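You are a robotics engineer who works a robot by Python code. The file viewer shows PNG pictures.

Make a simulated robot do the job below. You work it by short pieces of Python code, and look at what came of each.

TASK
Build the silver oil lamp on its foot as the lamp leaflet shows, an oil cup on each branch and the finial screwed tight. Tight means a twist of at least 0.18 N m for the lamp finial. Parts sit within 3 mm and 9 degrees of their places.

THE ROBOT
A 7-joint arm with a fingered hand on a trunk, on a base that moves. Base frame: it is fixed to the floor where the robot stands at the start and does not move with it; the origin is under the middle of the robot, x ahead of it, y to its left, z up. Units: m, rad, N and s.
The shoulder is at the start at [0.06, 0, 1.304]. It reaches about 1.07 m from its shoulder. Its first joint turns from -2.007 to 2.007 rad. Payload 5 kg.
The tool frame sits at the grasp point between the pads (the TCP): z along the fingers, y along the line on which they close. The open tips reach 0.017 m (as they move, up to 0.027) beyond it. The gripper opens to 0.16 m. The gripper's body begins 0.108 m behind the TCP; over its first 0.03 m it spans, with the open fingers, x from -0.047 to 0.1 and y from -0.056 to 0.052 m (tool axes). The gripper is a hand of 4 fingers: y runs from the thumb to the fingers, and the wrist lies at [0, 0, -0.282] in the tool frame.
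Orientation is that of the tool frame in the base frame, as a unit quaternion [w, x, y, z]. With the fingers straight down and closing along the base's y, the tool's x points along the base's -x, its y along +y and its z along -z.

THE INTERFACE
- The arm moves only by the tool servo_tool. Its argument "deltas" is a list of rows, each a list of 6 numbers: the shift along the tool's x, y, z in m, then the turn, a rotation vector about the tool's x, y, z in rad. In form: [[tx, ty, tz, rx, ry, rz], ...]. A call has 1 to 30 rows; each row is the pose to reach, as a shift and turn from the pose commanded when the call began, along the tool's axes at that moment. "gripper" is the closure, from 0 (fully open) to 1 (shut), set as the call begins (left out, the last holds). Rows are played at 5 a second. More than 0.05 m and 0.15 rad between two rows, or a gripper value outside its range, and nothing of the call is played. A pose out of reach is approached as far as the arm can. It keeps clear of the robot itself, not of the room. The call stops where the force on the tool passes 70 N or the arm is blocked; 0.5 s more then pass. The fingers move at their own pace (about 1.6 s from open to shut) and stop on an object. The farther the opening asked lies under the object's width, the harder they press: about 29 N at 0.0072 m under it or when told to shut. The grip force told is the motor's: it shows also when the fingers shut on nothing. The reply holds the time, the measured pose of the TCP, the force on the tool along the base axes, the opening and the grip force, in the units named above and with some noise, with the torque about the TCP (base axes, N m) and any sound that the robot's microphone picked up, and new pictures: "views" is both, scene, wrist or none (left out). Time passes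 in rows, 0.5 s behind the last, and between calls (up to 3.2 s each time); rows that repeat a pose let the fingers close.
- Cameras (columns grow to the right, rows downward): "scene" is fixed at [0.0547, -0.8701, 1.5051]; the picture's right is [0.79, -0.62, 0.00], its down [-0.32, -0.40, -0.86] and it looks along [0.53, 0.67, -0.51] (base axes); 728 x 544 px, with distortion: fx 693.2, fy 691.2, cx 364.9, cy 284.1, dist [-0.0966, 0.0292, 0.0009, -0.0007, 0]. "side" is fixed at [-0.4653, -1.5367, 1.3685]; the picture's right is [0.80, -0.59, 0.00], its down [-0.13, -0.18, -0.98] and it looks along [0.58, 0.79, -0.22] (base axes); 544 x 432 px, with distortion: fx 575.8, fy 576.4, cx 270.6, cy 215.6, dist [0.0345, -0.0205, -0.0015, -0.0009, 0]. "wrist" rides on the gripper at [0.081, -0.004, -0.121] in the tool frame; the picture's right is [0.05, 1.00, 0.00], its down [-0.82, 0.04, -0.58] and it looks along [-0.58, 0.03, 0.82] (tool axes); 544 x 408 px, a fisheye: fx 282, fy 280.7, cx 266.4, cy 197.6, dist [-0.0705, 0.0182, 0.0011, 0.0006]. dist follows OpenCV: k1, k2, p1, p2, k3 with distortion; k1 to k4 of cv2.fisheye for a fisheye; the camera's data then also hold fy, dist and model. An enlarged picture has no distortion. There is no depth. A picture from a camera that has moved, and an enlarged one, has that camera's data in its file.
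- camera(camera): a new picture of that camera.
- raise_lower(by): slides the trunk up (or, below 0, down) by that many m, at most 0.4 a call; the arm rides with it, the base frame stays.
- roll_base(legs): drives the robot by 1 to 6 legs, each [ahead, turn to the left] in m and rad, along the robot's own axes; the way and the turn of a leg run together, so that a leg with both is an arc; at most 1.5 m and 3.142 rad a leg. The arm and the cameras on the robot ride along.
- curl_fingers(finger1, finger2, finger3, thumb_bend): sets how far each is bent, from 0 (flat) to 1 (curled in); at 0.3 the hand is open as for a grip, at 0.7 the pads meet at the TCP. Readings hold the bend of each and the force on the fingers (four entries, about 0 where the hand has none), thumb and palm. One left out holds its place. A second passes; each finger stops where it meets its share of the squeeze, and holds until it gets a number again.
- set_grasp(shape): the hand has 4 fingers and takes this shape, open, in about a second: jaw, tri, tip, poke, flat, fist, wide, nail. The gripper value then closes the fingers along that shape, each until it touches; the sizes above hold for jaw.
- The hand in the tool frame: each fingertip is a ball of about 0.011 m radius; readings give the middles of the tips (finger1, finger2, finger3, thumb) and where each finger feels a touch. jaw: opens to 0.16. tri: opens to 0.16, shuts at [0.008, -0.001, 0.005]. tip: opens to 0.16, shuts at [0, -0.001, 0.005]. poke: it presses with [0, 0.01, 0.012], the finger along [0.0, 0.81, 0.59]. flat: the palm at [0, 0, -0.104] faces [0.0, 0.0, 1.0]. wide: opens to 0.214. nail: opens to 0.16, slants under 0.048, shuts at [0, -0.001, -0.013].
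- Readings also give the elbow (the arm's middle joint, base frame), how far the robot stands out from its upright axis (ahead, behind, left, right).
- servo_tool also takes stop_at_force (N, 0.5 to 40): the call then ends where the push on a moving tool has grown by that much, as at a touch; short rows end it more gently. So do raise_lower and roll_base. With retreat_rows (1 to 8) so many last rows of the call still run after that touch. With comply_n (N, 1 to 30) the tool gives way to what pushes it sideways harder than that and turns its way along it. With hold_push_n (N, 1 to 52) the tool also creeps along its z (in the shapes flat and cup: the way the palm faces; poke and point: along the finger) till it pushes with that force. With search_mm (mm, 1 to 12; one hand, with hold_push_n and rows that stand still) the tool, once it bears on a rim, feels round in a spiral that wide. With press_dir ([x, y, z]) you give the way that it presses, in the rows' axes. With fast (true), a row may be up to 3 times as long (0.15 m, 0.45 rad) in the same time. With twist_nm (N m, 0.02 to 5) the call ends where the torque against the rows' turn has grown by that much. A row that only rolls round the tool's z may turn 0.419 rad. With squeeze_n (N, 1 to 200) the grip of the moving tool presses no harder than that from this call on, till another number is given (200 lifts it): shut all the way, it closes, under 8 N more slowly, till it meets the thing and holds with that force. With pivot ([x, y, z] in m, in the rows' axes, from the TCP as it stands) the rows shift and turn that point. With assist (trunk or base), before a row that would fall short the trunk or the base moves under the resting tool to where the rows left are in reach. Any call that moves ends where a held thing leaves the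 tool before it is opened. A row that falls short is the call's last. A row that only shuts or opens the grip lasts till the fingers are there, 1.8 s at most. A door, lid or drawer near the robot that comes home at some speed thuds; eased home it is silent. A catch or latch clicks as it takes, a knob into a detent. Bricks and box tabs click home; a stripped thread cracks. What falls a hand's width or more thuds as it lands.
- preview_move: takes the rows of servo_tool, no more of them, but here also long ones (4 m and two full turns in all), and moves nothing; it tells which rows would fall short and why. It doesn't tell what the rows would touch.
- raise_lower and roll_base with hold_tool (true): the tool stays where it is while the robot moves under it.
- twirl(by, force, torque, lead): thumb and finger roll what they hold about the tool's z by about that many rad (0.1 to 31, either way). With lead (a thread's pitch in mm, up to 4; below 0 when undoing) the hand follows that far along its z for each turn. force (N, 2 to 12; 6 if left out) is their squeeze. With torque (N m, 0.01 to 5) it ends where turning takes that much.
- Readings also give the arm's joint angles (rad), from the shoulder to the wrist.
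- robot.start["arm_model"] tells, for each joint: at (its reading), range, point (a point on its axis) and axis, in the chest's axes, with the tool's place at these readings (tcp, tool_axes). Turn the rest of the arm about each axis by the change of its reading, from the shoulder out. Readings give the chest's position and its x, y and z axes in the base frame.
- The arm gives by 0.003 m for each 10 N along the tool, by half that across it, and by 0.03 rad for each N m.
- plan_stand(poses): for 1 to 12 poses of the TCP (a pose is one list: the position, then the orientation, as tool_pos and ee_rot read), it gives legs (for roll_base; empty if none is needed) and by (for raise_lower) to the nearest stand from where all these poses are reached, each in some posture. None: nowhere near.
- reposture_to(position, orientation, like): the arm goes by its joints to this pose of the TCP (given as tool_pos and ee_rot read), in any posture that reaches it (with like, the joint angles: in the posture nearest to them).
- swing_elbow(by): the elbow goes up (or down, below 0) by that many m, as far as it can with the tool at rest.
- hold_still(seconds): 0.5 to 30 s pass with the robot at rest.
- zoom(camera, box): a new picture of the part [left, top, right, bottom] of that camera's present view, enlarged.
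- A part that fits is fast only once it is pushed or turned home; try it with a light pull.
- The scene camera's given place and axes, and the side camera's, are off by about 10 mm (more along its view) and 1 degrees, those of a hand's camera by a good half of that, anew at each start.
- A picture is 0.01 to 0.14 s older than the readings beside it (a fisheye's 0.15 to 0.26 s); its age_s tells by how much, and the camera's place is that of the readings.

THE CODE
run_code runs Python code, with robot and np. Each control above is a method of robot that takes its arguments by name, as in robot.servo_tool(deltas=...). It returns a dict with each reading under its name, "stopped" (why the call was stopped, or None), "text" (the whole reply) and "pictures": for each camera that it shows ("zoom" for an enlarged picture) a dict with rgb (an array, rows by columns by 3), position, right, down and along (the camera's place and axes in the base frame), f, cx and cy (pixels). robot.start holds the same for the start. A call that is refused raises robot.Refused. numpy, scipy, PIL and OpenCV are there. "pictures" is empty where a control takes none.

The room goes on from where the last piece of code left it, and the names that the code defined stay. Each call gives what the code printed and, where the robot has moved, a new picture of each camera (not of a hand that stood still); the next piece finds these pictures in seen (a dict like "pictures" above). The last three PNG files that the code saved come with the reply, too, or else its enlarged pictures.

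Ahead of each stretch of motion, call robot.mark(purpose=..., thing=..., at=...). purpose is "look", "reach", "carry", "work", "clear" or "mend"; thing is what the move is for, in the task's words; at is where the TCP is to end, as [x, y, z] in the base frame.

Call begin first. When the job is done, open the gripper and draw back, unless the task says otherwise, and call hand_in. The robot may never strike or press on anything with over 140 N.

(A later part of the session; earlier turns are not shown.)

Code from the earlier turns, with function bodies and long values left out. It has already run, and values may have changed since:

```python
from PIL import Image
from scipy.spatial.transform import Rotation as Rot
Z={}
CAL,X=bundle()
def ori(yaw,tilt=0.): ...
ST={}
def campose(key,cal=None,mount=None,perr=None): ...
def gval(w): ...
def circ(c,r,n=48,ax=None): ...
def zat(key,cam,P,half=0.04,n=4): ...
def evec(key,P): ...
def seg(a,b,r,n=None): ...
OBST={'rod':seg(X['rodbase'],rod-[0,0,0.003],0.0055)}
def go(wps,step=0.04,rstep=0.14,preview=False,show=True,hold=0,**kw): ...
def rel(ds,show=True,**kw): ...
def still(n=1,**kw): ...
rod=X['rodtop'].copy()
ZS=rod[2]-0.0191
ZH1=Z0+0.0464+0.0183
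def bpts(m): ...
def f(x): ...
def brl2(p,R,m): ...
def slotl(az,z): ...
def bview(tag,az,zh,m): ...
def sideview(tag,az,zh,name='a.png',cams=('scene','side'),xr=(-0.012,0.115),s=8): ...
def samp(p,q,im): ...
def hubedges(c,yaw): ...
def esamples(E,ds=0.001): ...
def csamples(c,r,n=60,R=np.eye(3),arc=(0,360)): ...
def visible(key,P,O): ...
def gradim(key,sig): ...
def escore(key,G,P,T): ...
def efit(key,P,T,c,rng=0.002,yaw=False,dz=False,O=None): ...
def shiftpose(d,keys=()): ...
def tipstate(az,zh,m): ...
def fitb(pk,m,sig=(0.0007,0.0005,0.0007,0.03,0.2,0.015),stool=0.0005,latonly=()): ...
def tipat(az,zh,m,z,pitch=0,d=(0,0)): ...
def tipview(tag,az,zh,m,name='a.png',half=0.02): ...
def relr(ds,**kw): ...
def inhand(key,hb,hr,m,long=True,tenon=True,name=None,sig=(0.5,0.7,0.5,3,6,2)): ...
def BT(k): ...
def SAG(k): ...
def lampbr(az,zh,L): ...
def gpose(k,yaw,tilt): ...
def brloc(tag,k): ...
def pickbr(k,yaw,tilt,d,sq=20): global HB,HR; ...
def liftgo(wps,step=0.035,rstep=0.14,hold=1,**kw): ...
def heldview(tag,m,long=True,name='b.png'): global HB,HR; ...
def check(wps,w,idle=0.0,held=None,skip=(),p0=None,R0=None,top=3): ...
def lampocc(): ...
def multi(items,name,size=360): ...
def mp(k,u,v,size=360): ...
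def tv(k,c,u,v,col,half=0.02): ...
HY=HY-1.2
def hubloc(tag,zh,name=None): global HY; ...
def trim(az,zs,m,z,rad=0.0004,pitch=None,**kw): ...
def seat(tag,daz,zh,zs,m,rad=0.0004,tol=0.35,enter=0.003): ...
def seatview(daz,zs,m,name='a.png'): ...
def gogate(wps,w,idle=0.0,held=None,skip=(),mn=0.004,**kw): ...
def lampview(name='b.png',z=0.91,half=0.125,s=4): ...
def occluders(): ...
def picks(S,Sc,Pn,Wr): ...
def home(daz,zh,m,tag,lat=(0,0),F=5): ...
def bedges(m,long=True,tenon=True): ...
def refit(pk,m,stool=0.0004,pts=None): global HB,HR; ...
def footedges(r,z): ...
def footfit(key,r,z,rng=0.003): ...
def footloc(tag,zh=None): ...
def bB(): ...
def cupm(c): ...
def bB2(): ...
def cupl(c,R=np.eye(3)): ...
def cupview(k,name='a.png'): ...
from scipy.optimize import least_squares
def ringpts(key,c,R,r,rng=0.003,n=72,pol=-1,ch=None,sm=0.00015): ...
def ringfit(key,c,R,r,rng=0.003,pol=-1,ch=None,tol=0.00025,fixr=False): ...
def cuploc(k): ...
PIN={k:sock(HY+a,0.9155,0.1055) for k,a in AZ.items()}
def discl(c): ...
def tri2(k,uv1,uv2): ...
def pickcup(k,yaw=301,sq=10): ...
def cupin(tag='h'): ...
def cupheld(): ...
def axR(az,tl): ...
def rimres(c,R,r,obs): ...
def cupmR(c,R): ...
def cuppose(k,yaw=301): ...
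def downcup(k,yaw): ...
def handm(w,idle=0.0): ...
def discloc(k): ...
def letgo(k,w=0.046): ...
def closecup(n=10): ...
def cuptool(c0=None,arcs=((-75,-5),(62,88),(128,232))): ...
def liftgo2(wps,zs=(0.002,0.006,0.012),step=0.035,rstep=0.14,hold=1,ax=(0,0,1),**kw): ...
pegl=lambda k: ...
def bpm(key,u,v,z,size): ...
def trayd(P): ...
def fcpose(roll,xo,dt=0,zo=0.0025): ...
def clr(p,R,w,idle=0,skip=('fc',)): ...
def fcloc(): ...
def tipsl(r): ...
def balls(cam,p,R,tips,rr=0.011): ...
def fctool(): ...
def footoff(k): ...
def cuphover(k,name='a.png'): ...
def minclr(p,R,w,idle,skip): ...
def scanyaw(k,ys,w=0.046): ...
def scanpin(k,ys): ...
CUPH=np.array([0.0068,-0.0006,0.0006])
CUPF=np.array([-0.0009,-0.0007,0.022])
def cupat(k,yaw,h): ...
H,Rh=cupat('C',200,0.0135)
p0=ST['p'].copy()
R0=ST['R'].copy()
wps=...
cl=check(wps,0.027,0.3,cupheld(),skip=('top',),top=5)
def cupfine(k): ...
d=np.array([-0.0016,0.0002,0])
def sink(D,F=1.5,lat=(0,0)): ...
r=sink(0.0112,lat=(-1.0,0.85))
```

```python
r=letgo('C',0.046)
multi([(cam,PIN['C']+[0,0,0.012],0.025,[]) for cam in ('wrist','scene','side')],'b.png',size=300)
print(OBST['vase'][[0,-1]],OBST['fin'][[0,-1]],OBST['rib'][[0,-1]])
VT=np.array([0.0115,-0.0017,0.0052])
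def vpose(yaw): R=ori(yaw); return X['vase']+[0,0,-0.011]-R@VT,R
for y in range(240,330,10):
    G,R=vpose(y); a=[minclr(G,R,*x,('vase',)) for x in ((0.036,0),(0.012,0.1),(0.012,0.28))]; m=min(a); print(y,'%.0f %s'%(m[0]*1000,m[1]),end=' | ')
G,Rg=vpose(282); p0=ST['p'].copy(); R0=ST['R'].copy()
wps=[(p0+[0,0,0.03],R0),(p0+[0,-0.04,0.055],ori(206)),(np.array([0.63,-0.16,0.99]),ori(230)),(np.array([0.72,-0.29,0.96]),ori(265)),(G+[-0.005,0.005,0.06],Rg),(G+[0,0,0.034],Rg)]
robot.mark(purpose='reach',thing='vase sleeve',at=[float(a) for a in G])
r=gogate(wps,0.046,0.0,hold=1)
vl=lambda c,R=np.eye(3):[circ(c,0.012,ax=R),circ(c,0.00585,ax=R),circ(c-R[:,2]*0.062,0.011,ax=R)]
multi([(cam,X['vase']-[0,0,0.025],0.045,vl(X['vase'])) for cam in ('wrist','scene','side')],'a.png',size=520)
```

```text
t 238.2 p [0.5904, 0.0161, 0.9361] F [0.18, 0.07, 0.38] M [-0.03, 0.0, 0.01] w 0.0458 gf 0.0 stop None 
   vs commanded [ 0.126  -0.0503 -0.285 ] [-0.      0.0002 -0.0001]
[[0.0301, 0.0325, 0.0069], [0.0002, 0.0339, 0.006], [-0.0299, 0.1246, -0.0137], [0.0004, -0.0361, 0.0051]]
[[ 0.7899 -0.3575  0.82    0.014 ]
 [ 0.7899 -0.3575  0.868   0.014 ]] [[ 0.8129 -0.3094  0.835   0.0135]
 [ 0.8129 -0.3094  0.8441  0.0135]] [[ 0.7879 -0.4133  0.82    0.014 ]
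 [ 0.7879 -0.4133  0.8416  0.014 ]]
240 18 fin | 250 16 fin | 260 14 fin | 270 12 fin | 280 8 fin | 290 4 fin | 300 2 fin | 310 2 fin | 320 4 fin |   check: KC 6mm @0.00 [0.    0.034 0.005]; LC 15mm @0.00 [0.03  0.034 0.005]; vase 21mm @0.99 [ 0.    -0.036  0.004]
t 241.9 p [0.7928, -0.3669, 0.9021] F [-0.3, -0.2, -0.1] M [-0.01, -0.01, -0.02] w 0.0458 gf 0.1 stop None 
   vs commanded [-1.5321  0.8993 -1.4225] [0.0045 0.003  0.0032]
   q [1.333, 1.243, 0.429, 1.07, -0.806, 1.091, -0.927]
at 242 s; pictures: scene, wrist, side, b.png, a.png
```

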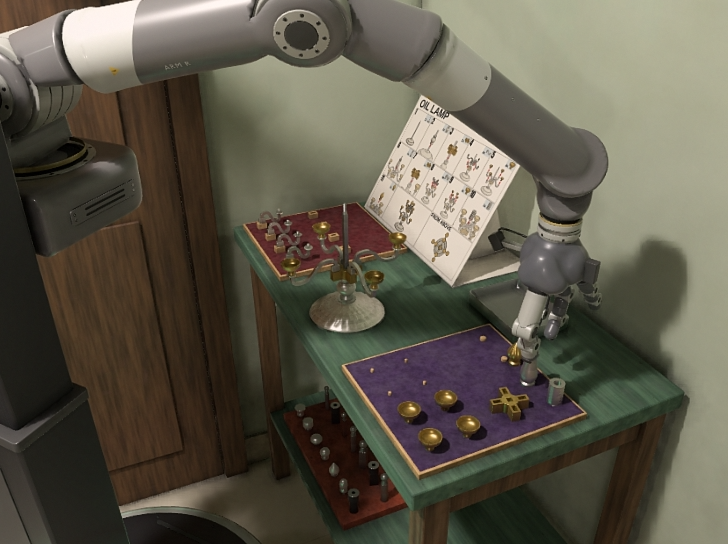

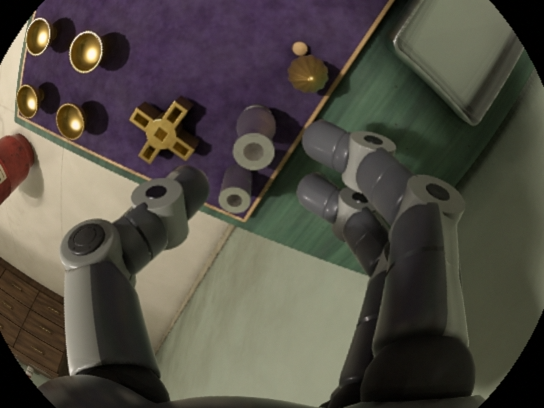

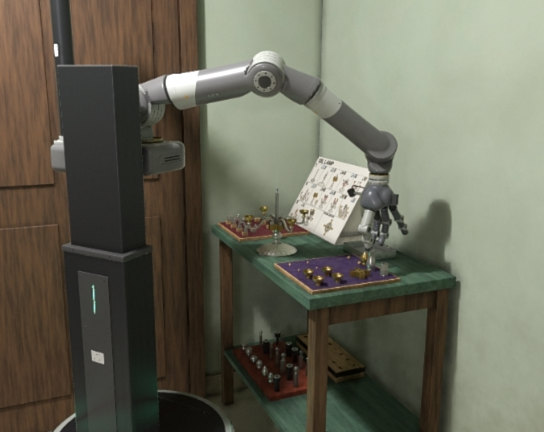

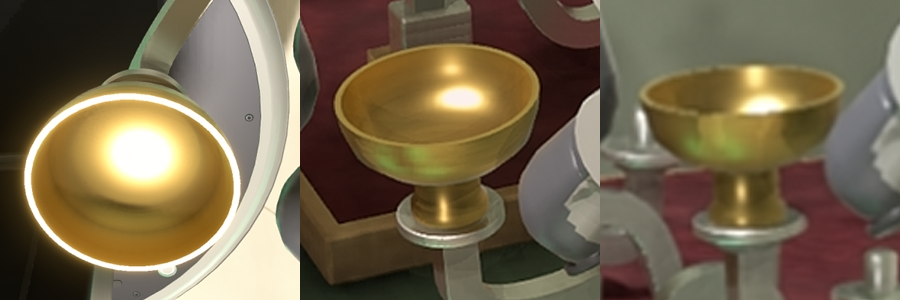

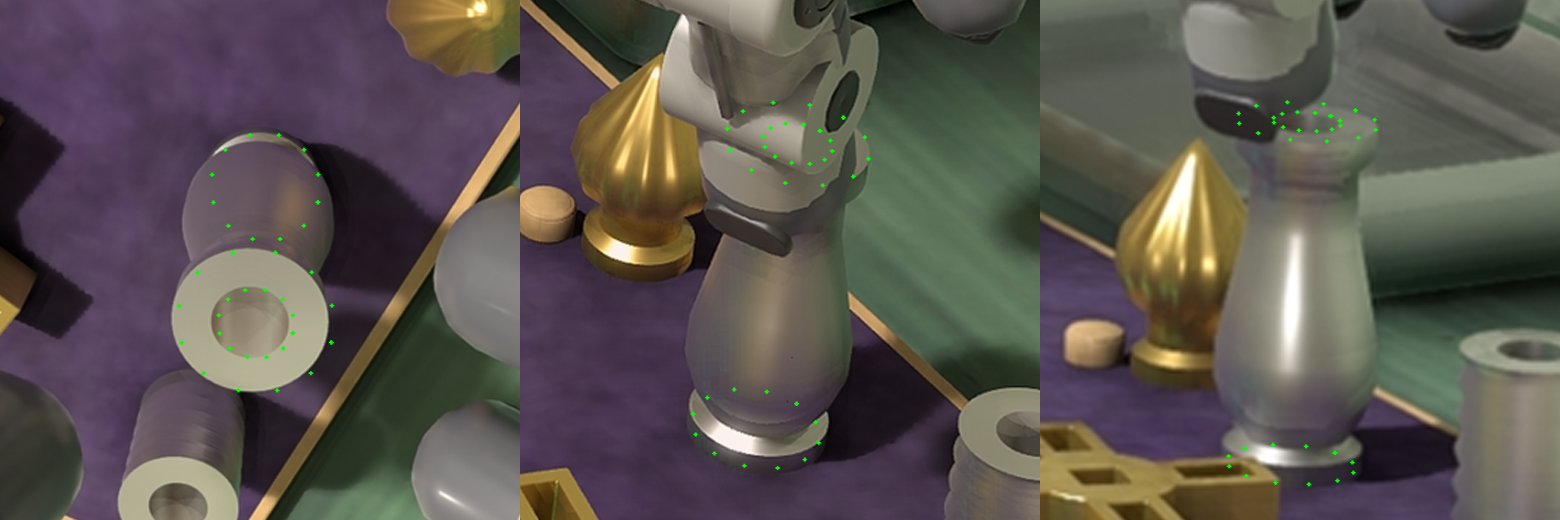

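```python
zat('wc','wrist',X['vase'],0.025,n=3); c,rad,n,P=ringfit('wc',X['vase'],np.eye(3),0.012,rng=0.003); print((c-X['vase'])*1000,rad,n)
shiftpose(c-X['vase'])
G,Rg=vpose(274)
r=gogate([(G+[0,0,0.022],ori(276)),(G+[0,0,0.012],Rg),(G,Rg)],0.036,0.0,skip=('vase',),step=0.009,rstep=0.06,gripper=gval(0.036))
def toptool(t0,rr,pol=-1,arcs=None):
    c0=ST['p']+ST['R']@np.array(t0); zat('wc','wrist',c0,0.025,n=3); c,rad,n,P=ringfit('wc',c0,ST['R'],rr,rng=0.004 if rr>0.008 else 0.003,pol=pol)
    C=campose('wc')[0]; c3=C+(c-C)*rr/rad; t=(c-ST['p'])@ST['R']
    print('  top in tool',(t*1000).round(2),'r %.2f n %d'%(rad*1000,n),'by size',((c3-ST['p'])@ST['R']*1000).round(2)); return t
t=toptool([0.0115,-0.0017,-0.0058],0.012); print(r['fingertips'])
multi([(cam,X['vase']-[0,0,0.02],0.04,vl(X['vase'])+balls(cam,ST['p'],ST['R'],r['fingertips'])) for cam in ('wrist','scene','side')],'a.png',size=480)
```

```text
[-0.9163 -0.0542  0.    ] 0.012003979993257913 71
  check: fin 10mm @0.86 [0.03  0.029 0.005]; rib 28mm @0.86 [ 0.    -0.031  0.004]; hubB 30mm @0.86 [ 0.    -0.031  0.004]
t 243.8 p [0.7918, -0.3718, 0.8684] F [-0.3, -0.6, -0.6] M [0.04, 0.05, -0.02] w 0.0357 gf 0.1 stop None 
   vs commanded [-0.2965 -2.3309 -0.0921] [-0.0001 -0.0008 -0.0053]
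   q [1.314, 1.299, 0.394, 1.033, -0.773, 1.044, -0.782]
  top in tool [12.1  -2.77 -5.8 ] r 12.05 n 72 by size [12.38 -2.75 -6.25]
[[0.0295, 0.0287, 0.0064], [-0.0004, 0.0288, 0.0051], [-0.0297, 0.1243, -0.0136], [0.0003, -0.0307, 0.003]]
at 244 s; pictures: scene, wrist, side, a.png
```

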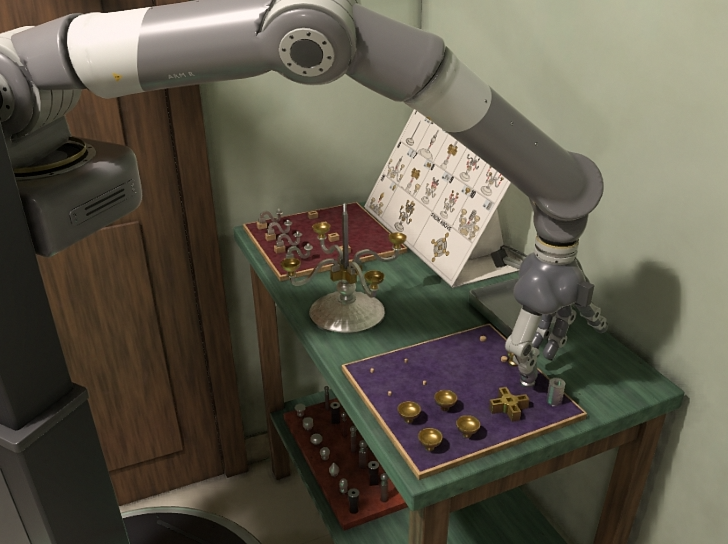

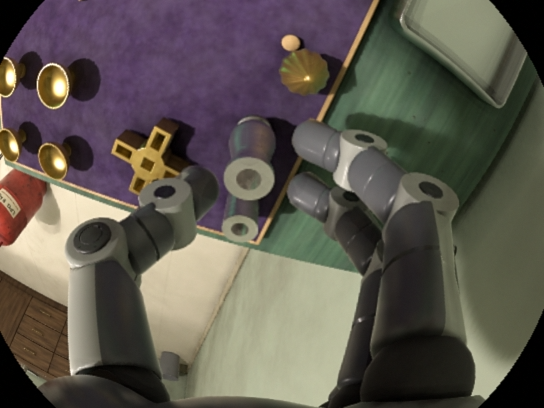

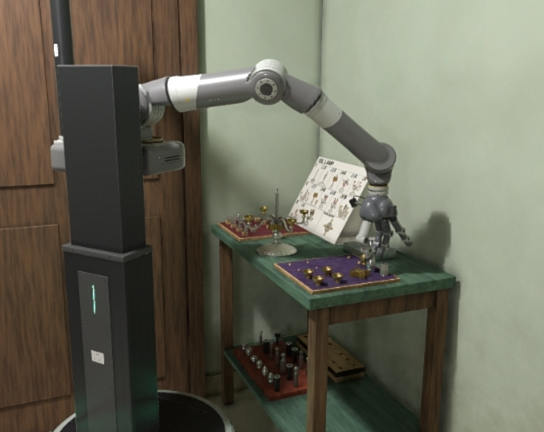

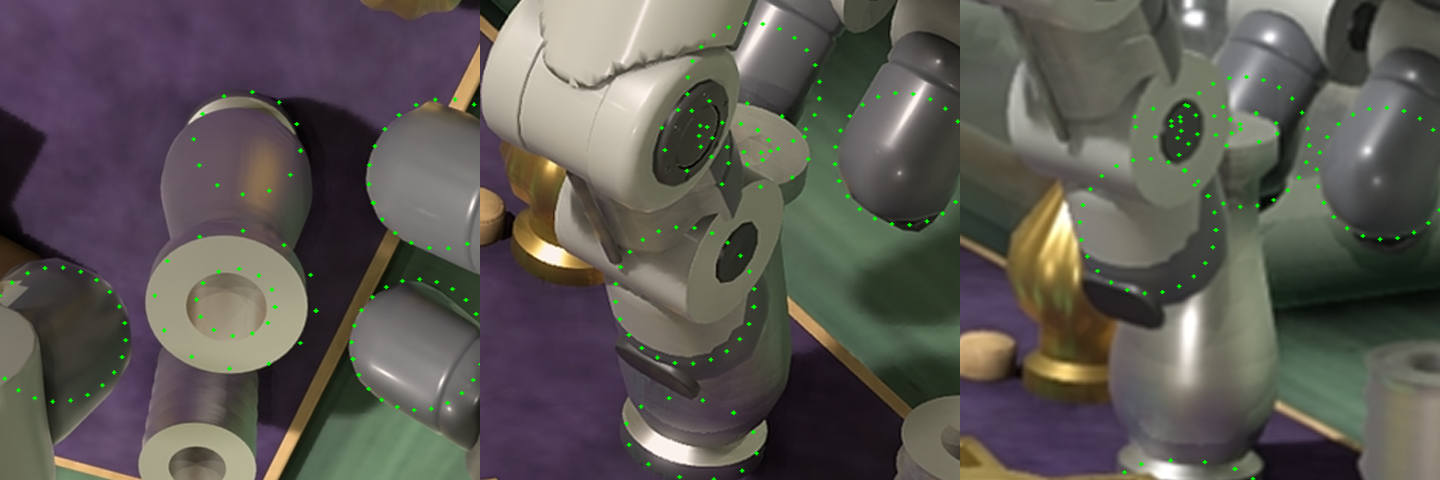

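```python
r=still(11,gripper=1.0,squeeze_n=10); print(r['fingertips'],r['finger forces'],r.get('touch'))
t=toptool([0.0115,-0.002,-0.006],0.012)
multi([(cam,X['vase']-[0,0,0.025],0.045,vl(X['vase'])) for cam in ('wrist','scene','side')],'a.png',size=480)
```

```text
t 247.1 p [0.792, -0.3718, 0.8679] F [0.14, 0.01, 0.07] M [-0.03, -0.01, 0.01] w 0.0001 gf 6.6 stop None 
   vs commanded [ 0.0919 -0.6751 -0.5079] [-0.0002 -0.0002  0.0002]
[[0.0308, 0.0092, 0.0062], [0.0003, 0.0097, 0.0057], [-0.0294, 0.0962, 0.0056], [0.0001, -0.0112, 0.0043]] [5.8, 0.0, 0.0, 0.0, 6.9, 0.0] [[0.0243, 0.0062, 0.0019], None, None, [0.0056, -0.0064, 0.0007]]
  top in tool [14.78 -0.78 -6.  ] r 12.35 n 55 by size [16.72 -0.71 -9.22]
at 247 s; pictures: scene, wrist, side, a.png
```

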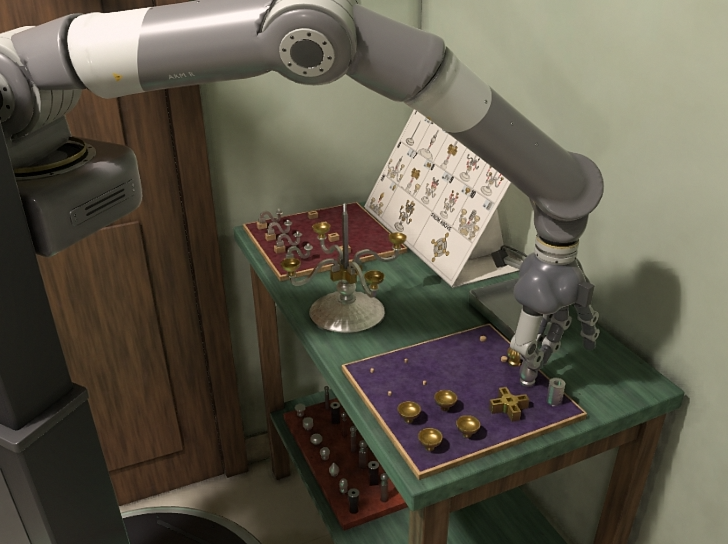

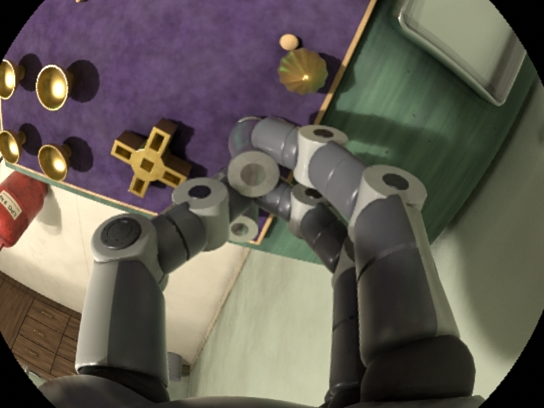

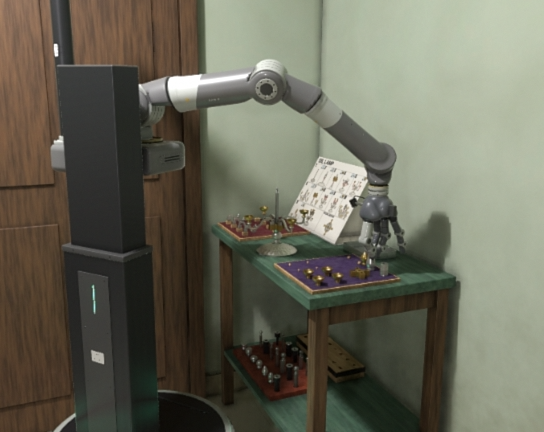

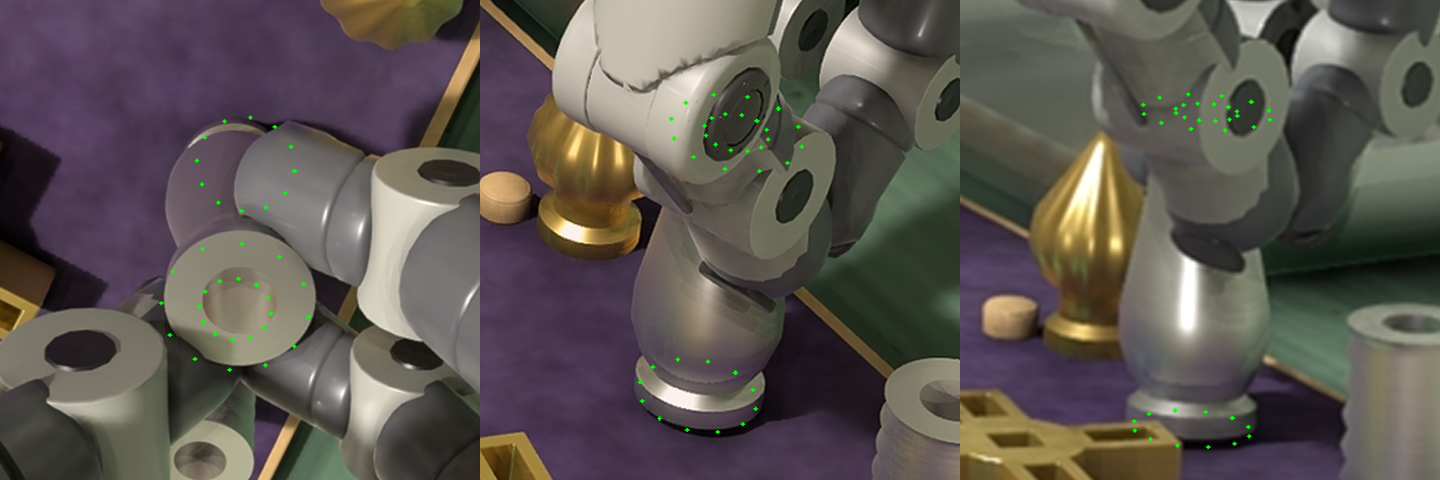

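```python
OBST.pop('vase',None)
VH=np.array([0.0155,-0.0008,-0.0075]); VB=np.array([0.0125,-0.0025,0.0545])
vheld=lambda: seg(VH+[0,0,0.02],VB-[0,0,0.012],0.014)
Rh=ori(282); H=rod+[0,0,0.010]-Rh@VB; p0=ST['p'].copy(); R0=ST['R'].copy()
wps=[(p0+[0,0.002,0.05],R0),(np.array([0.775,-0.28,1.01]),ori(277)),(np.array([0.735,-0.12,1.105]),ori(281)),(H+[0.005,-0.02,0.018],Rh),(H+[0,0,0.008],Rh),(H,Rh)]
cl=check(wps,0.004,0.3,vheld(),skip=('top',),top=4)
if cl>0.003:
    robot.mark(purpose='carry',thing='vase sleeve',at=[float(a) for a in np.r_[rod[:2],ZH1]-Rh@VB])
    r=liftgo2(wps,zs=(0.002,0.006,0.012,0.02)); print(r['fingertips'],r['finger forces'],r.get('touch'))
    t=toptool(VH,0.012)
    def vview(name='a.png'):
        top=ST['p']+ST['R']@VH; bot=ST['p']+ST['R']@VB; a=(top-bot)/np.linalg.norm(top-bot); x=np.cross([0,1.,0],a); x/=np.linalg.norm(x); Rv=np.c_[x,np.cross(a,x),a]
        L=[circ(top,0.012,ax=Rv),circ(bot,0.012,ax=Rv),circ(rod,0.0015),circ(np.r_[rod[:2],ZS],0.0055)]
        multi([(cam,(top+bot)/2-[0,0,0.012],0.055,L) for cam in ('wrist','scene','side')],name,size=520)
        print('  bottom-rod',((bot-rod)*1000).round(2),'axis tilt',np.degrees(a[:2]).round(1))
    vview()
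```

```text
check: rod 6mm @0.99 [ 0.012 -0.002  0.042]; fin 18mm @0.00 [0.03  0.009 0.005]; rib 25mm @0.00 [ 0.    -0.015  0.004]; hubB 36mm @0.00 [ 0.012 -0.002  0.042]
t 251.7 p [0.7032, -0.0107, 1.09] F [0.0, -0.6, -0.9] M [0.03, -0.03, -0.01] w 0.0001 gf 9.9 stop None 
   vs commanded [-0.7162  1.6959 -0.9327] [-0.0015 -0.0021  0.002 ]
   q [1.161, 0.454, 0.639, 2.061, -0.625, 0.867, -0.271]
[[0.03, 0.0079, 0.0057], [-0.0005, 0.0083, 0.0067], [-0.0294, 0.0962, 0.0056], [-0.0007, -0.011, 0.0037]] [7.7, 0.1, 0.0, 0.1, 10.0, 0.0] [[0.0238, 0.0062, 0.0021], None, None, [0.0057, -0.0049, 0.0009]]
  top in tool [15.6  -1.11 -7.5 ] r 12.59 n 41 by size [ 18.77  -0.98 -12.77]
  bottom-rod [-0.41  1.1   9.32] axis tilt [0.8 3.1]
at 252 s; pictures: scene, wrist, side, a.png
```

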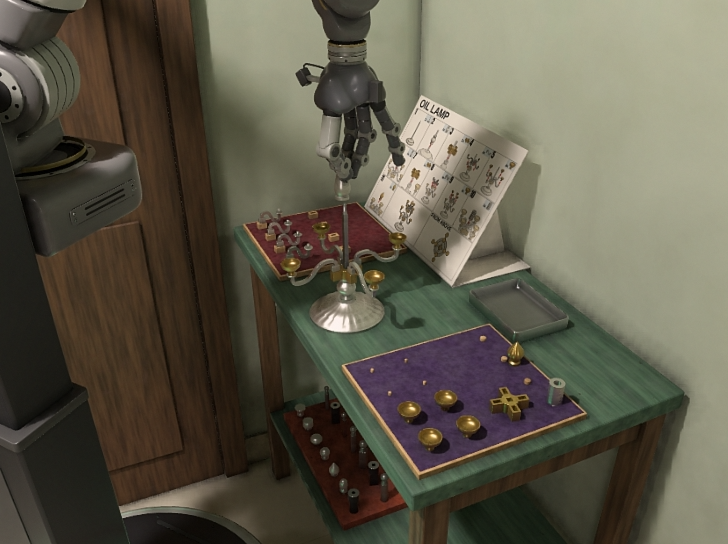

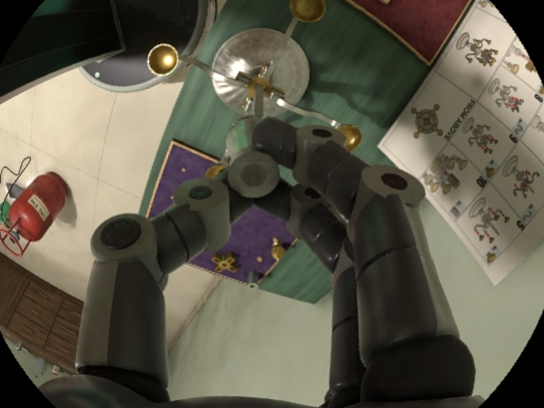

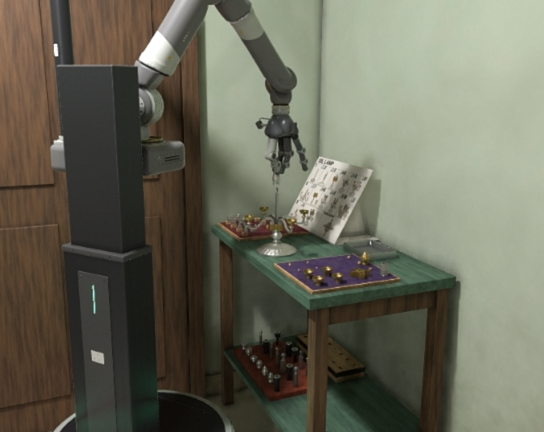

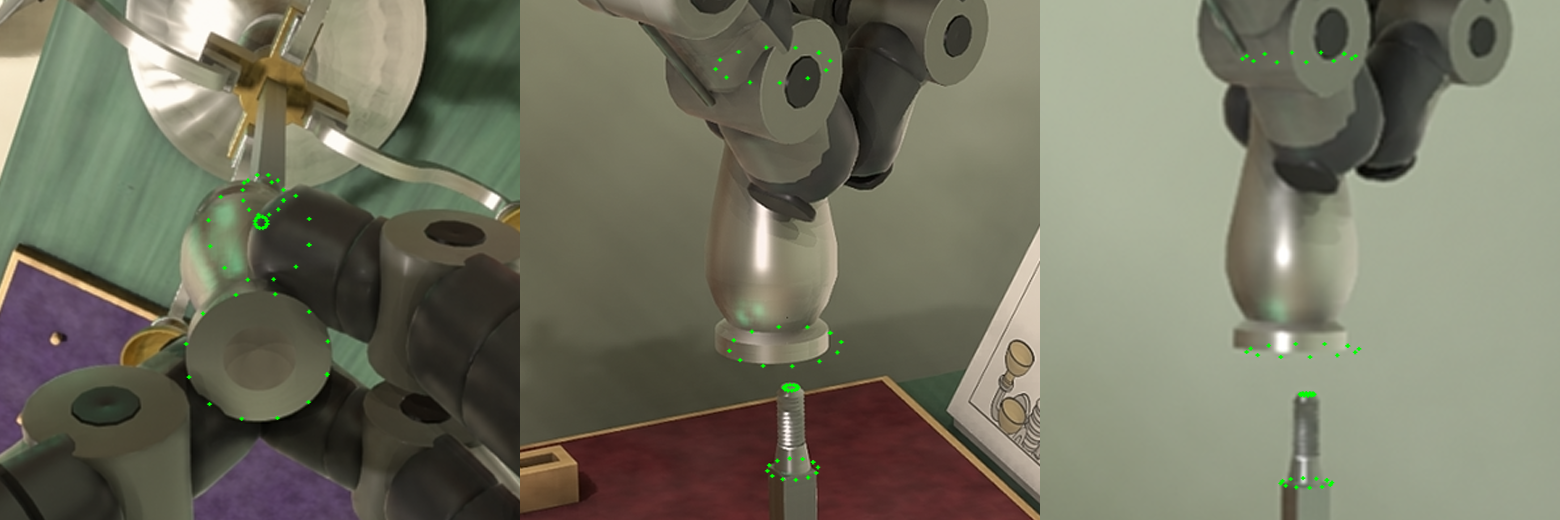

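```python
bot=ST['p']+ST['R']@VB
multi([('wrist',bot+[0,0,0.03],0.032,[]),('scene',bot+[0,0,0.005],0.032,[]),('side',bot+[0,0,0.005],0.032,[])],'a.png',size=640)
```

```text
at 252 s; pictures: a.png
```

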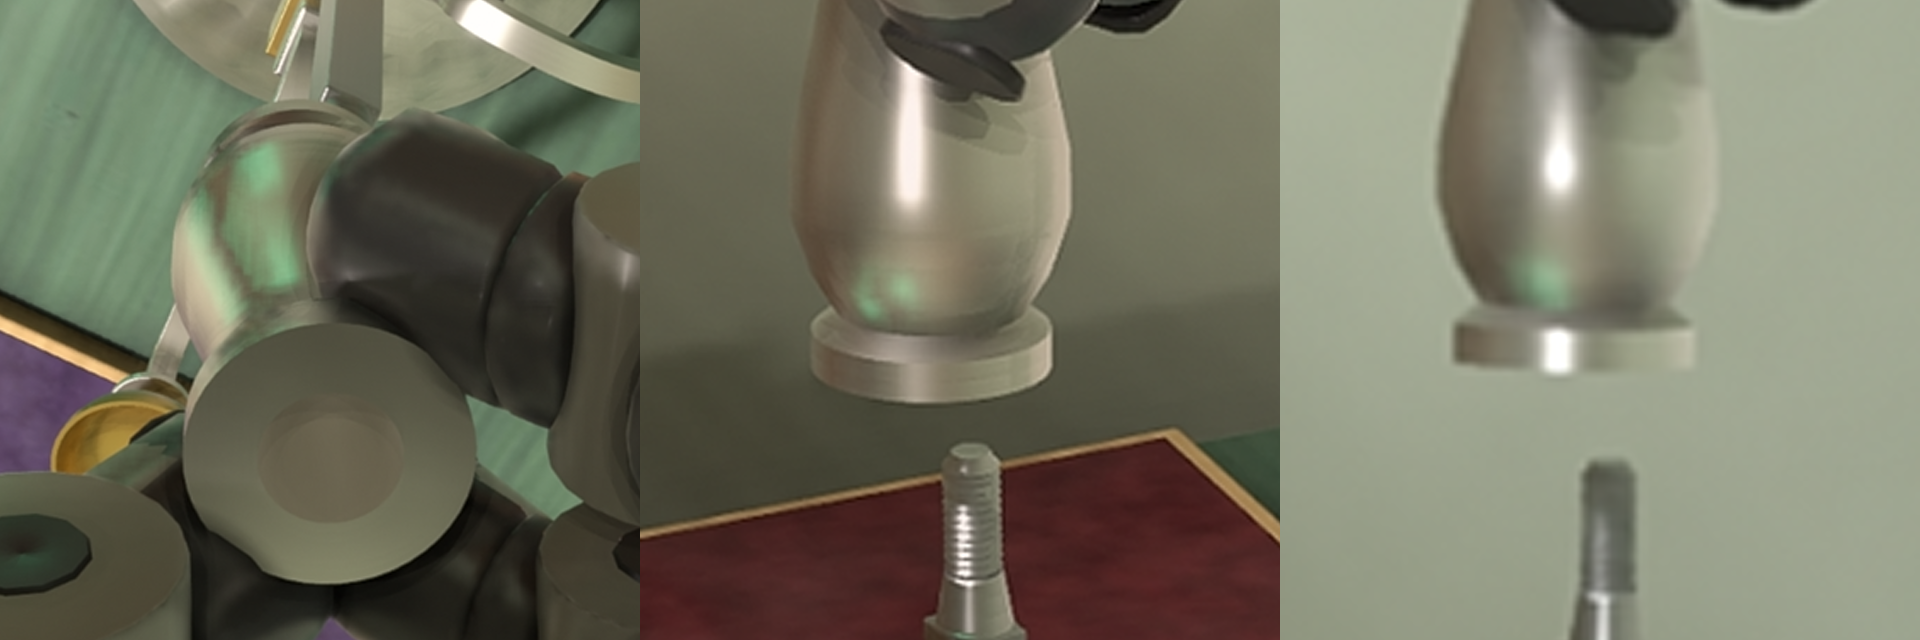

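```python
hc=np.r_[rod[:2],ZH1]; zat('whx','wrist',hc,0.04,n=2); dh,dy,qq=efit('whx',*esamples(hubedges(hc,HY)),hc,rng=0.004,yaw=True,dz=False); print('hub',dh*1000,dy,qq)
def revfit(circs,sils,b0,size,dw=np.zeros(3),sw=0.6):
    """circs: (key,h,r,[px]); sils: (key,r,[px]); returns bottom centre, axis, wrist shift"""
    def frame(x):
        Rv=Rot.from_rotvec([-x[4]/57.3,x[3]/57.3,0]).as_matrix(); return b0+x[:3]/1000,Rv
    def f(x):
        b,Rv=frame(x); o=[]
        for key,h,rr,pts in circs:
            C,Rc=campose(key); C=C-(x[5:8]/1000 if key[1]=='w' else 0); c=b+Rv[:,2]*h; xx=(circ(c,rr,n=360,ax=Rv)-C)@Rc; q=xx[:,:2]/xx[:,2:]
            for pt in pts:
                n=mp(key,*pt,size); j=min(np.linalg.norm(q-n,axis=1).argmin(),358); t=q[j+1]-q[j]; t/=np.linalg.norm(t)
                o.append((t[0]*(n-q[j])[1]-t[1]*(n-q[j])[0])*np.linalg.norm(c-C)*1000/{'w':0.15,'c':0.2,'i':0.3}[key[1] if key[1]=='w' else key[2]])
        for key,rr,pts in sils:
            C,Rc=campose(key); C=C-(x[5:8]/1000 if key[1]=='w' else 0)
            for pt in pts:
                d=Rc@np.r_[mp(key,*pt,size),1]; nn=np.cross(d,Rv[:,2]); nn/=np.linalg.norm(nn); o.append((abs((b-C)@nn)-rr)*1000/0.2)
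        return np.r_[o,(x[5:8]-dw*1000)/sw]
    s=least_squares(f,np.r_[0,0,0,0,0,dw*1000],loss='soft_l1',diff_step=None); b,Rv=frame(s.x)
    sd=np.sqrt(np.diag(np.linalg.inv(s.jac.T@s.jac))); print('  cost %.1f'%s.cost,'x',s.x.round(2),'sd',sd.round(2)); return b,Rv,s.x[5:8]/1000
circs=[('mwr0',0.062,0.012,[(183,455),(205,380),(270,333),(330,322),(400,338),(455,390),(476,455),(450,525),(390,572),(330,584),(270,574)]),('mwr0',0,0.012,[(300,99),(250,110),(215,143)]),
('msc1',0,0.012,[(811,362),(840,388),(880,399),(932,403),(990,398),(1030,385),(1053,360)]),('msc1',0.004,0.012,[(932,362)]),('msi2',0,0.012,[(1454,358),(1500,370),(1575,374),(1650,371),(1696,360)])]
sils=[('mwr0',0.014,[(172,270)]),('msc1',0.014,[(792,200),(1072,195)]),('msi2',0.014,[(1438,180),(1719,180)])]
b,Rv,dw=revfit(circs,sils,bot,640,dw=dh)
print('bottom-rod',(b-rod)*1000,'axis',np.degrees(Rv[:2,2]),'lateral',(b-rod)@evec('msc1',rod)*1000)
for key,pt in (('msc1',(972,452)),('msi2',(1609,462))): 
    C,Rc=campose(key); d=Rc@np.r_[mp(key,*pt,640),1]; d/=np.linalg.norm(d); e=(C+d*((rod-C)@d))-rod; print(key,'stud off',e@evec(key,rod)*1000,e[2]*1000)
```

```text
hub [0.9833 0.908  0.    ] -0.6287818861130177 (np.float64(2.087438655597116), np.int64(87))
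  cost 9.0 x [-3.69 -0.51  1.41  3.74  3.93  0.65  0.48  0.22] sd [0.37 0.49 0.25 0.2  0.21 0.37 0.52 0.44]
bottom-rod [-4.0947  0.5841 10.7318] axis [3.7329 3.925 ] lateral -3.639814894666477
msc1 stud off -0.06942268433460239 0.1823124399353837
msi2 stud off 0.036345966055622694 0.03130221036373726
at 252 s; pictures: 2196_zoom.png, 2197_zoom.png
```

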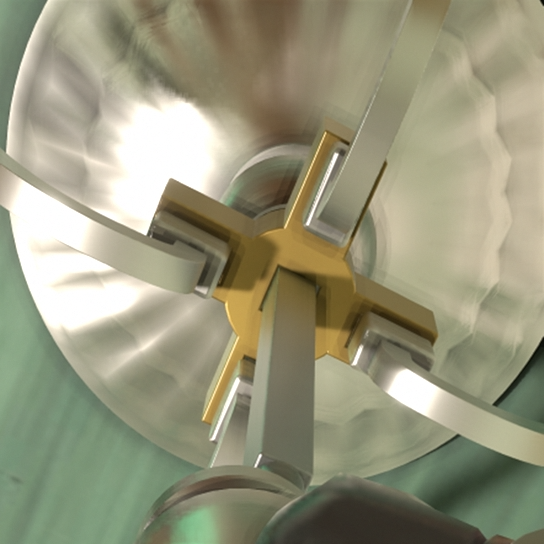

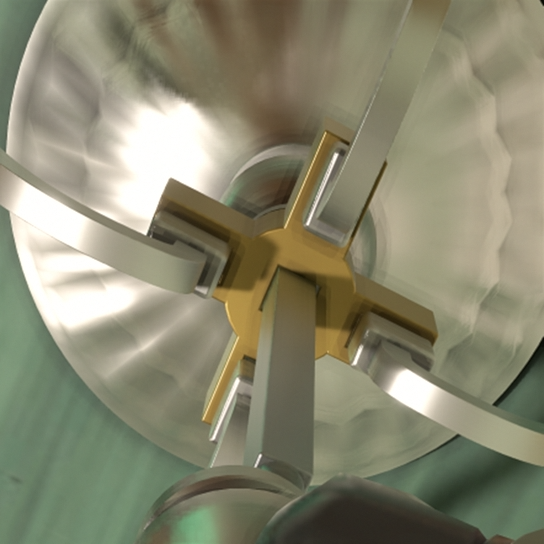

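```python
shiftpose(dw)
def setheld(b,Rv):
    global VB,VH,VA
    VB=(b-ST['p'])@ST['R']; VA=Rv[:,2]@ST['R']; VH=VB+VA*VL; print('  held',(VB*1000).round(2),(VH*1000).round(2))
VL=0.062; setheld(b,Rv)
def upR():
    a=ST['R']@VA; v=np.cross(a,[0,0,1.]); return Rot.from_rotvec(v/max(np.linalg.norm(v),1e-9)*np.arcsin(np.linalg.norm(v))).as_matrix()@ST['R']
def vat(z,R): return np.r_[rod[:2],z]-R@VB,R
Ru=upR()
r=go([vat(1.031,Ru),vat(1.0115,Ru)],step=0.006,rstep=0.03,stop_at_force=3)
bot=ST['p']+ST['R']@VB
L=[circ(bot,0.012),circ(bot+ST['R']@VA*VL,0.012)]
multi([('wrist',bot+[0,0,0.03],0.032,[]),('scene',bot+[0,0,0.005],0.032,[]),('side',bot+[0,0,0.005],0.032,[])],'a.png',size=640); print((bot-rod)*1000)
```

```text
held [13.1  -5.47 52.86] [16.29 -0.52 -8.86]
t 254.0 p [0.7046, -0.0167, 1.0634] F [0.2, -0.5, -0.7] M [0.03, 0.01, -0.01] w 0.0001 gf 10.1 stop None 
   vs commanded [ 1.0953  0.306  -0.6125] [-0.002  -0.0009 -0.001 ]
   q [1.229, 0.492, 0.648, 2.11, -0.557, 0.703, -0.293]
[  0.8289   0.1145 -14.8151]
at 254 s; pictures: scene, wrist, side, a.png
```

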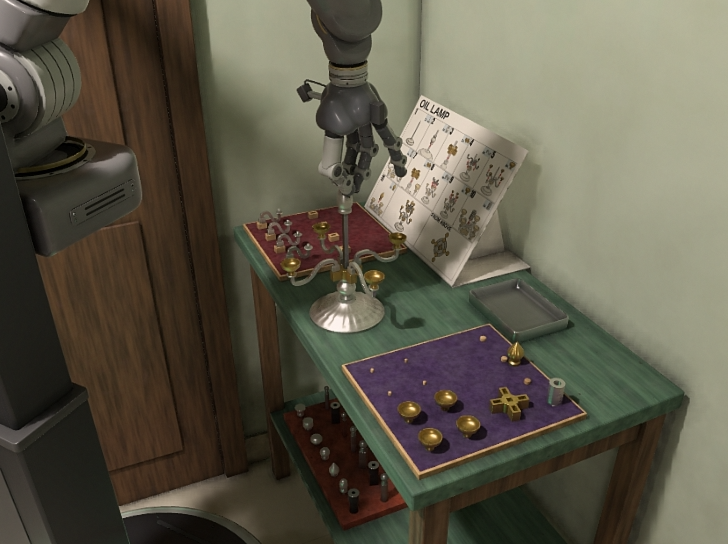

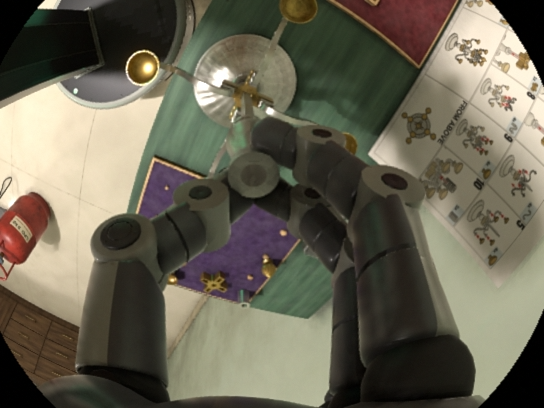

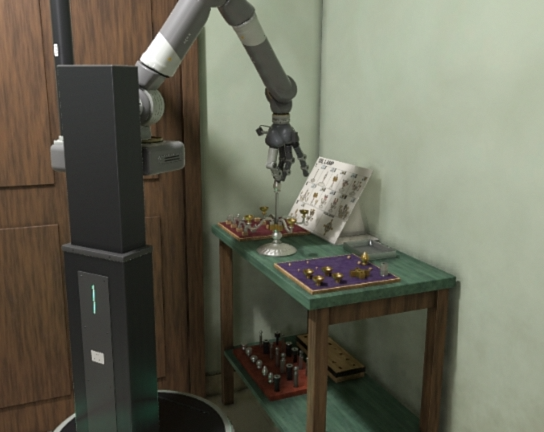

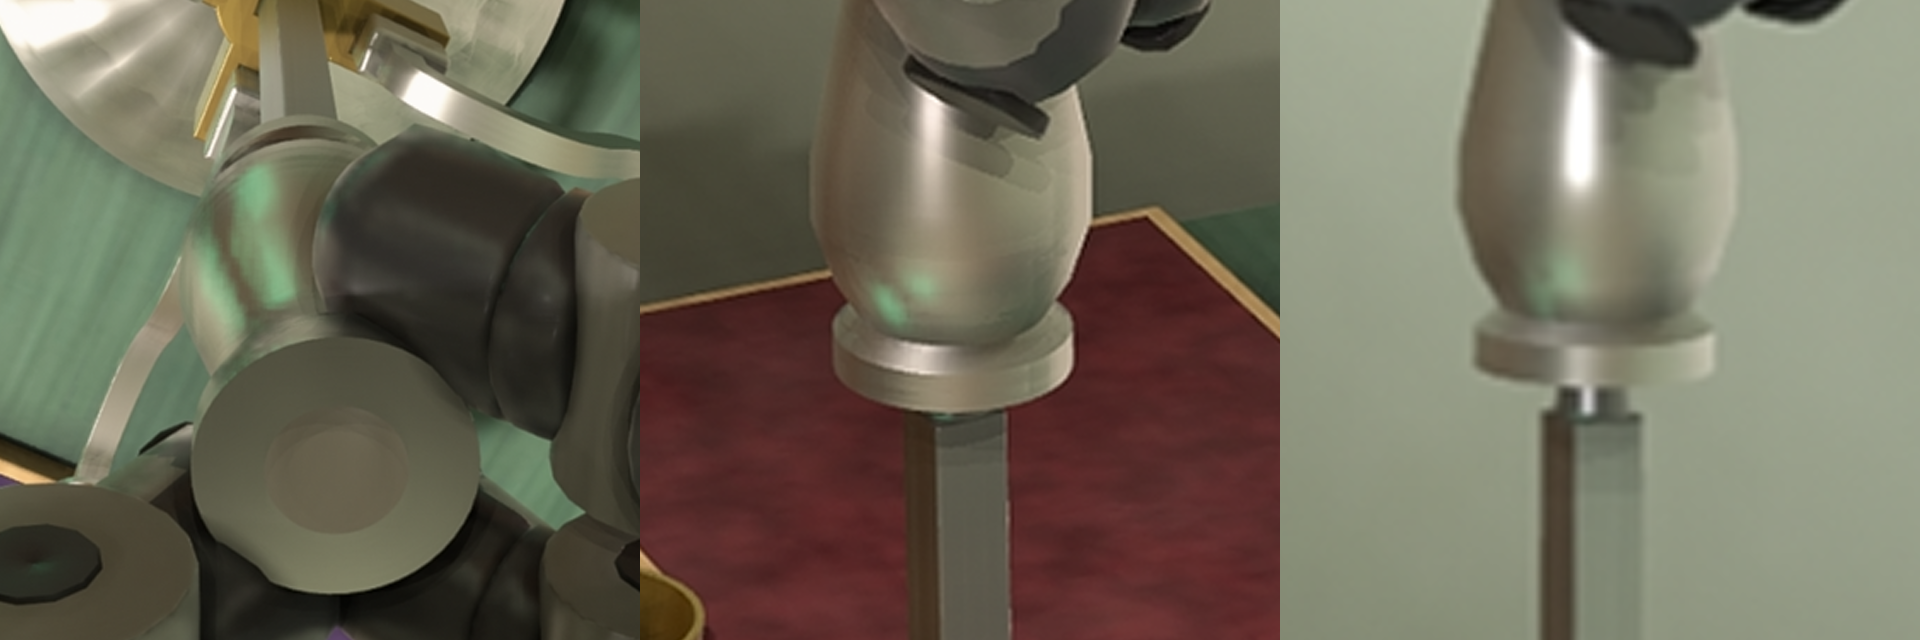

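```python
zat('whx','wrist',hc,0.04,n=2); dh,dy,qq=efit('whx',*esamples(hubedges(hc,HY)),hc,rng=0.004,yaw=True,dz=False); print('hub',dh*1000,dy,qq)
circs=[('mwr0',0.062,0.012,[(192,465),(215,390),(280,346),(338,336),(405,351),(459,402),(481,467),(455,536),(395,583),(335,594),(275,584)]),('mwr0',0,0.012,[(308,114),(260,125),(226,157)]),
('msc1',0,0.012,[(833,367),(862,396),(900,408),(954,412),(1010,407),(1052,392),(1074,364)]),('msc1',0.004,0.012,[(954,375)]),('msi2',0,0.012,[(1474,362),(1520,380),(1595,386),(1670,380),(1715,362)])]
sils=[('mwr0',0.014,[(184,280)]),('msc1',0.014,[(810,195),(1092,190)]),('msi2',0.014,[(1457,180),(1739,180)])]
b,Rv,dw=revfit(circs,sils,bot,640,dw=dh)
print('bottom-rod',(b-rod)*1000,'axis',np.degrees(Rv[:2,2]),'lateral',(b-rod)@evec('msc1',rod)*1000)
def rodoff(key,pts,size,dw=np.zeros(3)):
    C,Rc=campose(key); C=C-dw; o=[]
    for pt in pts:
        d=Rc@np.r_[mp(key,*pt,size),1]; nn=np.cross(d,[0,0,1.]); nn/=np.linalg.norm(nn); o.append((C-rod)@nn*1000)
    return np.round(o,2),np.mean(o)
print('rod edges in wrist',rodoff('mwr0',[(261,112),(336,112)],640,dw),'evec',evec('mwr0',rod))
Image.fromarray(Z['whx']['rgb']).resize((200,200)).save('a.png')
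```

```text
hub [0.9843 0.6277 0.    ] -0.7050869431153228 (np.float64(2.1096890710501404), np.int64(87))
  cost 6.7 x [-0.83 -0.25  0.77 -0.26 -0.04  1.03  0.6  -0.21] sd [0.29 0.38 0.2  0.2  0.2  0.29 0.4  0.42]
bottom-rod [  0.0035  -0.133  -14.0441] axis [-0.2626 -0.0373] lateral 0.08188727388322031
rod edges in wrist (array([ 5.57, -4.76]), np.float64(0.4056999742875935)) evec [-0.9527 -0.3039  0.    ]
at 254 s; pictures: a.png
```

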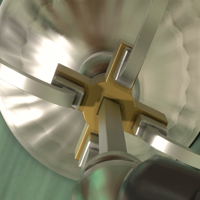

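```python
shiftpose(dw); setheld(b,Rv)
r=rel([[0,0,-0.0015*(i+1)] for i in range(8)],stop_at_force=3)
bot=ST['p']+ST['R']@VB; print((bot-rod)*1000,bot[2])
multi([('wrist',bot+[0,0,0.03],0.032,[]),('scene',bot+[0,0,0.005],0.032,[]),('side',bot+[0,0,0.005],0.032,[])],'a.png',size=420)
```

```text
held [13.43 -5.15 52.34] [16.51 -0.46 -9.4 ]
t 256.0 p [0.7048, -0.0167, 1.0517] F [0.5, -0.3, -1.4] M [-0.01, 0.0, 0.01] w 0.0001 gf 10.4 stop None 
   vs commanded [ 1.1298 -0.4766  0.3108] [-0.0007 -0.0002  0.0006]
[  0.5691  -0.4106 -25.9004] 0.9999517181680219
at 256 s; pictures: scene, wrist, side, a.png
```

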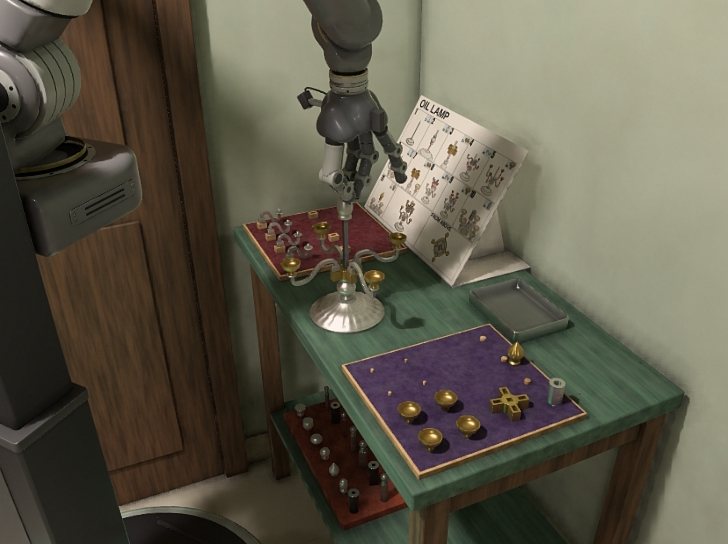

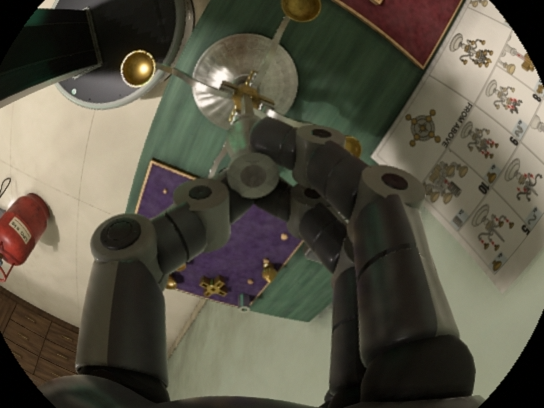

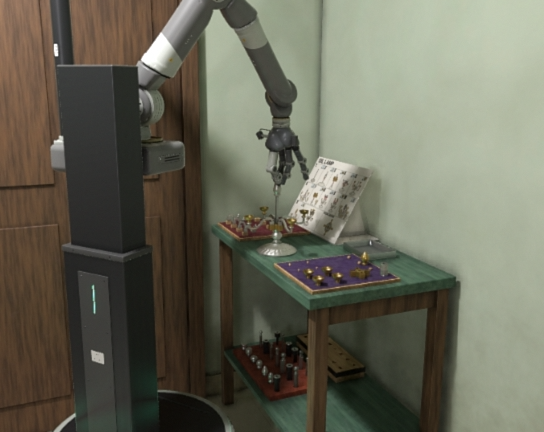

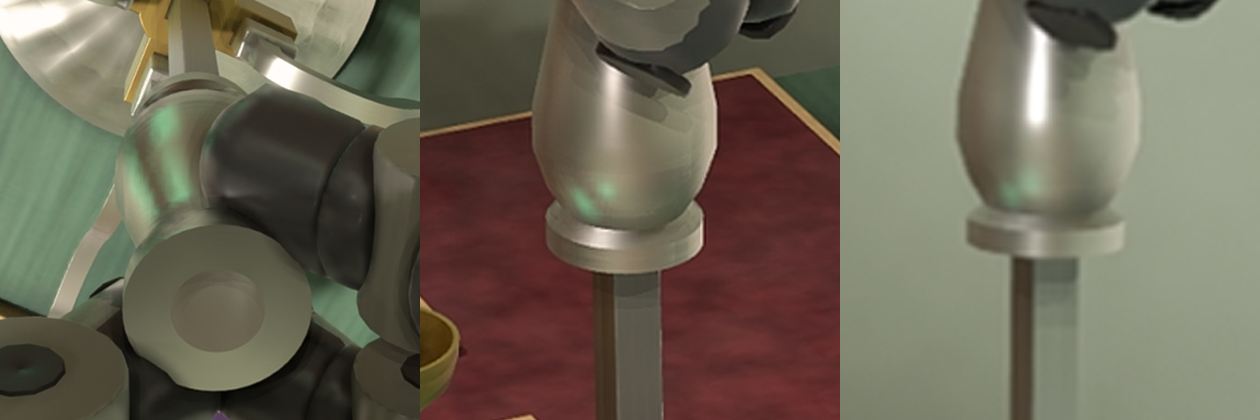

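```python
D=(ST['p']+ST['R']@VB)[2]-ZH1
cl=check([(ST['p']-[0,0,D+0.001],ST['R'])],0.004,0.3,skip=('rod',),top=4); check([(ST['p']-[0,0,D+0.001],ST['R'])],0.04,0.0,skip=('rod',),top=3)
if cl>0.003:
    ds=list(np.arange(0.005,D-0.006,0.005))+[D-0.005,D-0.003,D-0.0015,D,D+0.001]
    r=rel([[0,0,-d] for d in ds],comply_n=1.5,stop_at_force=5)
    bot=ST['p']+ST['R']@VB; print((bot-rod)*1000,bot[2],r['fingertips'])
    multi([('wrist',bot+[0,0,0.03],0.04,[]),('scene',bot+[0,0,0.01],0.032,[]),('side',bot+[0,0,0.01],0.032,[])],'a.png',size=480)
```

```text
check: KA 2mm @0.94 [-0.03   0.092  0.006]; LD 12mm @0.94 [ 0.    -0.015  0.004]; LA 15mm @0.94 [0.    0.013 0.005]; LB 16mm @0.94 [0.03  0.009 0.005]
  check: LA 12mm @0.94 [0.    0.031 0.005]; LD 17mm @0.94 [ 0.    -0.033  0.004]; LC 21mm @0.94 [ 0.    -0.033  0.004]
at 256 s; pictures: none, as the robot has not moved
```

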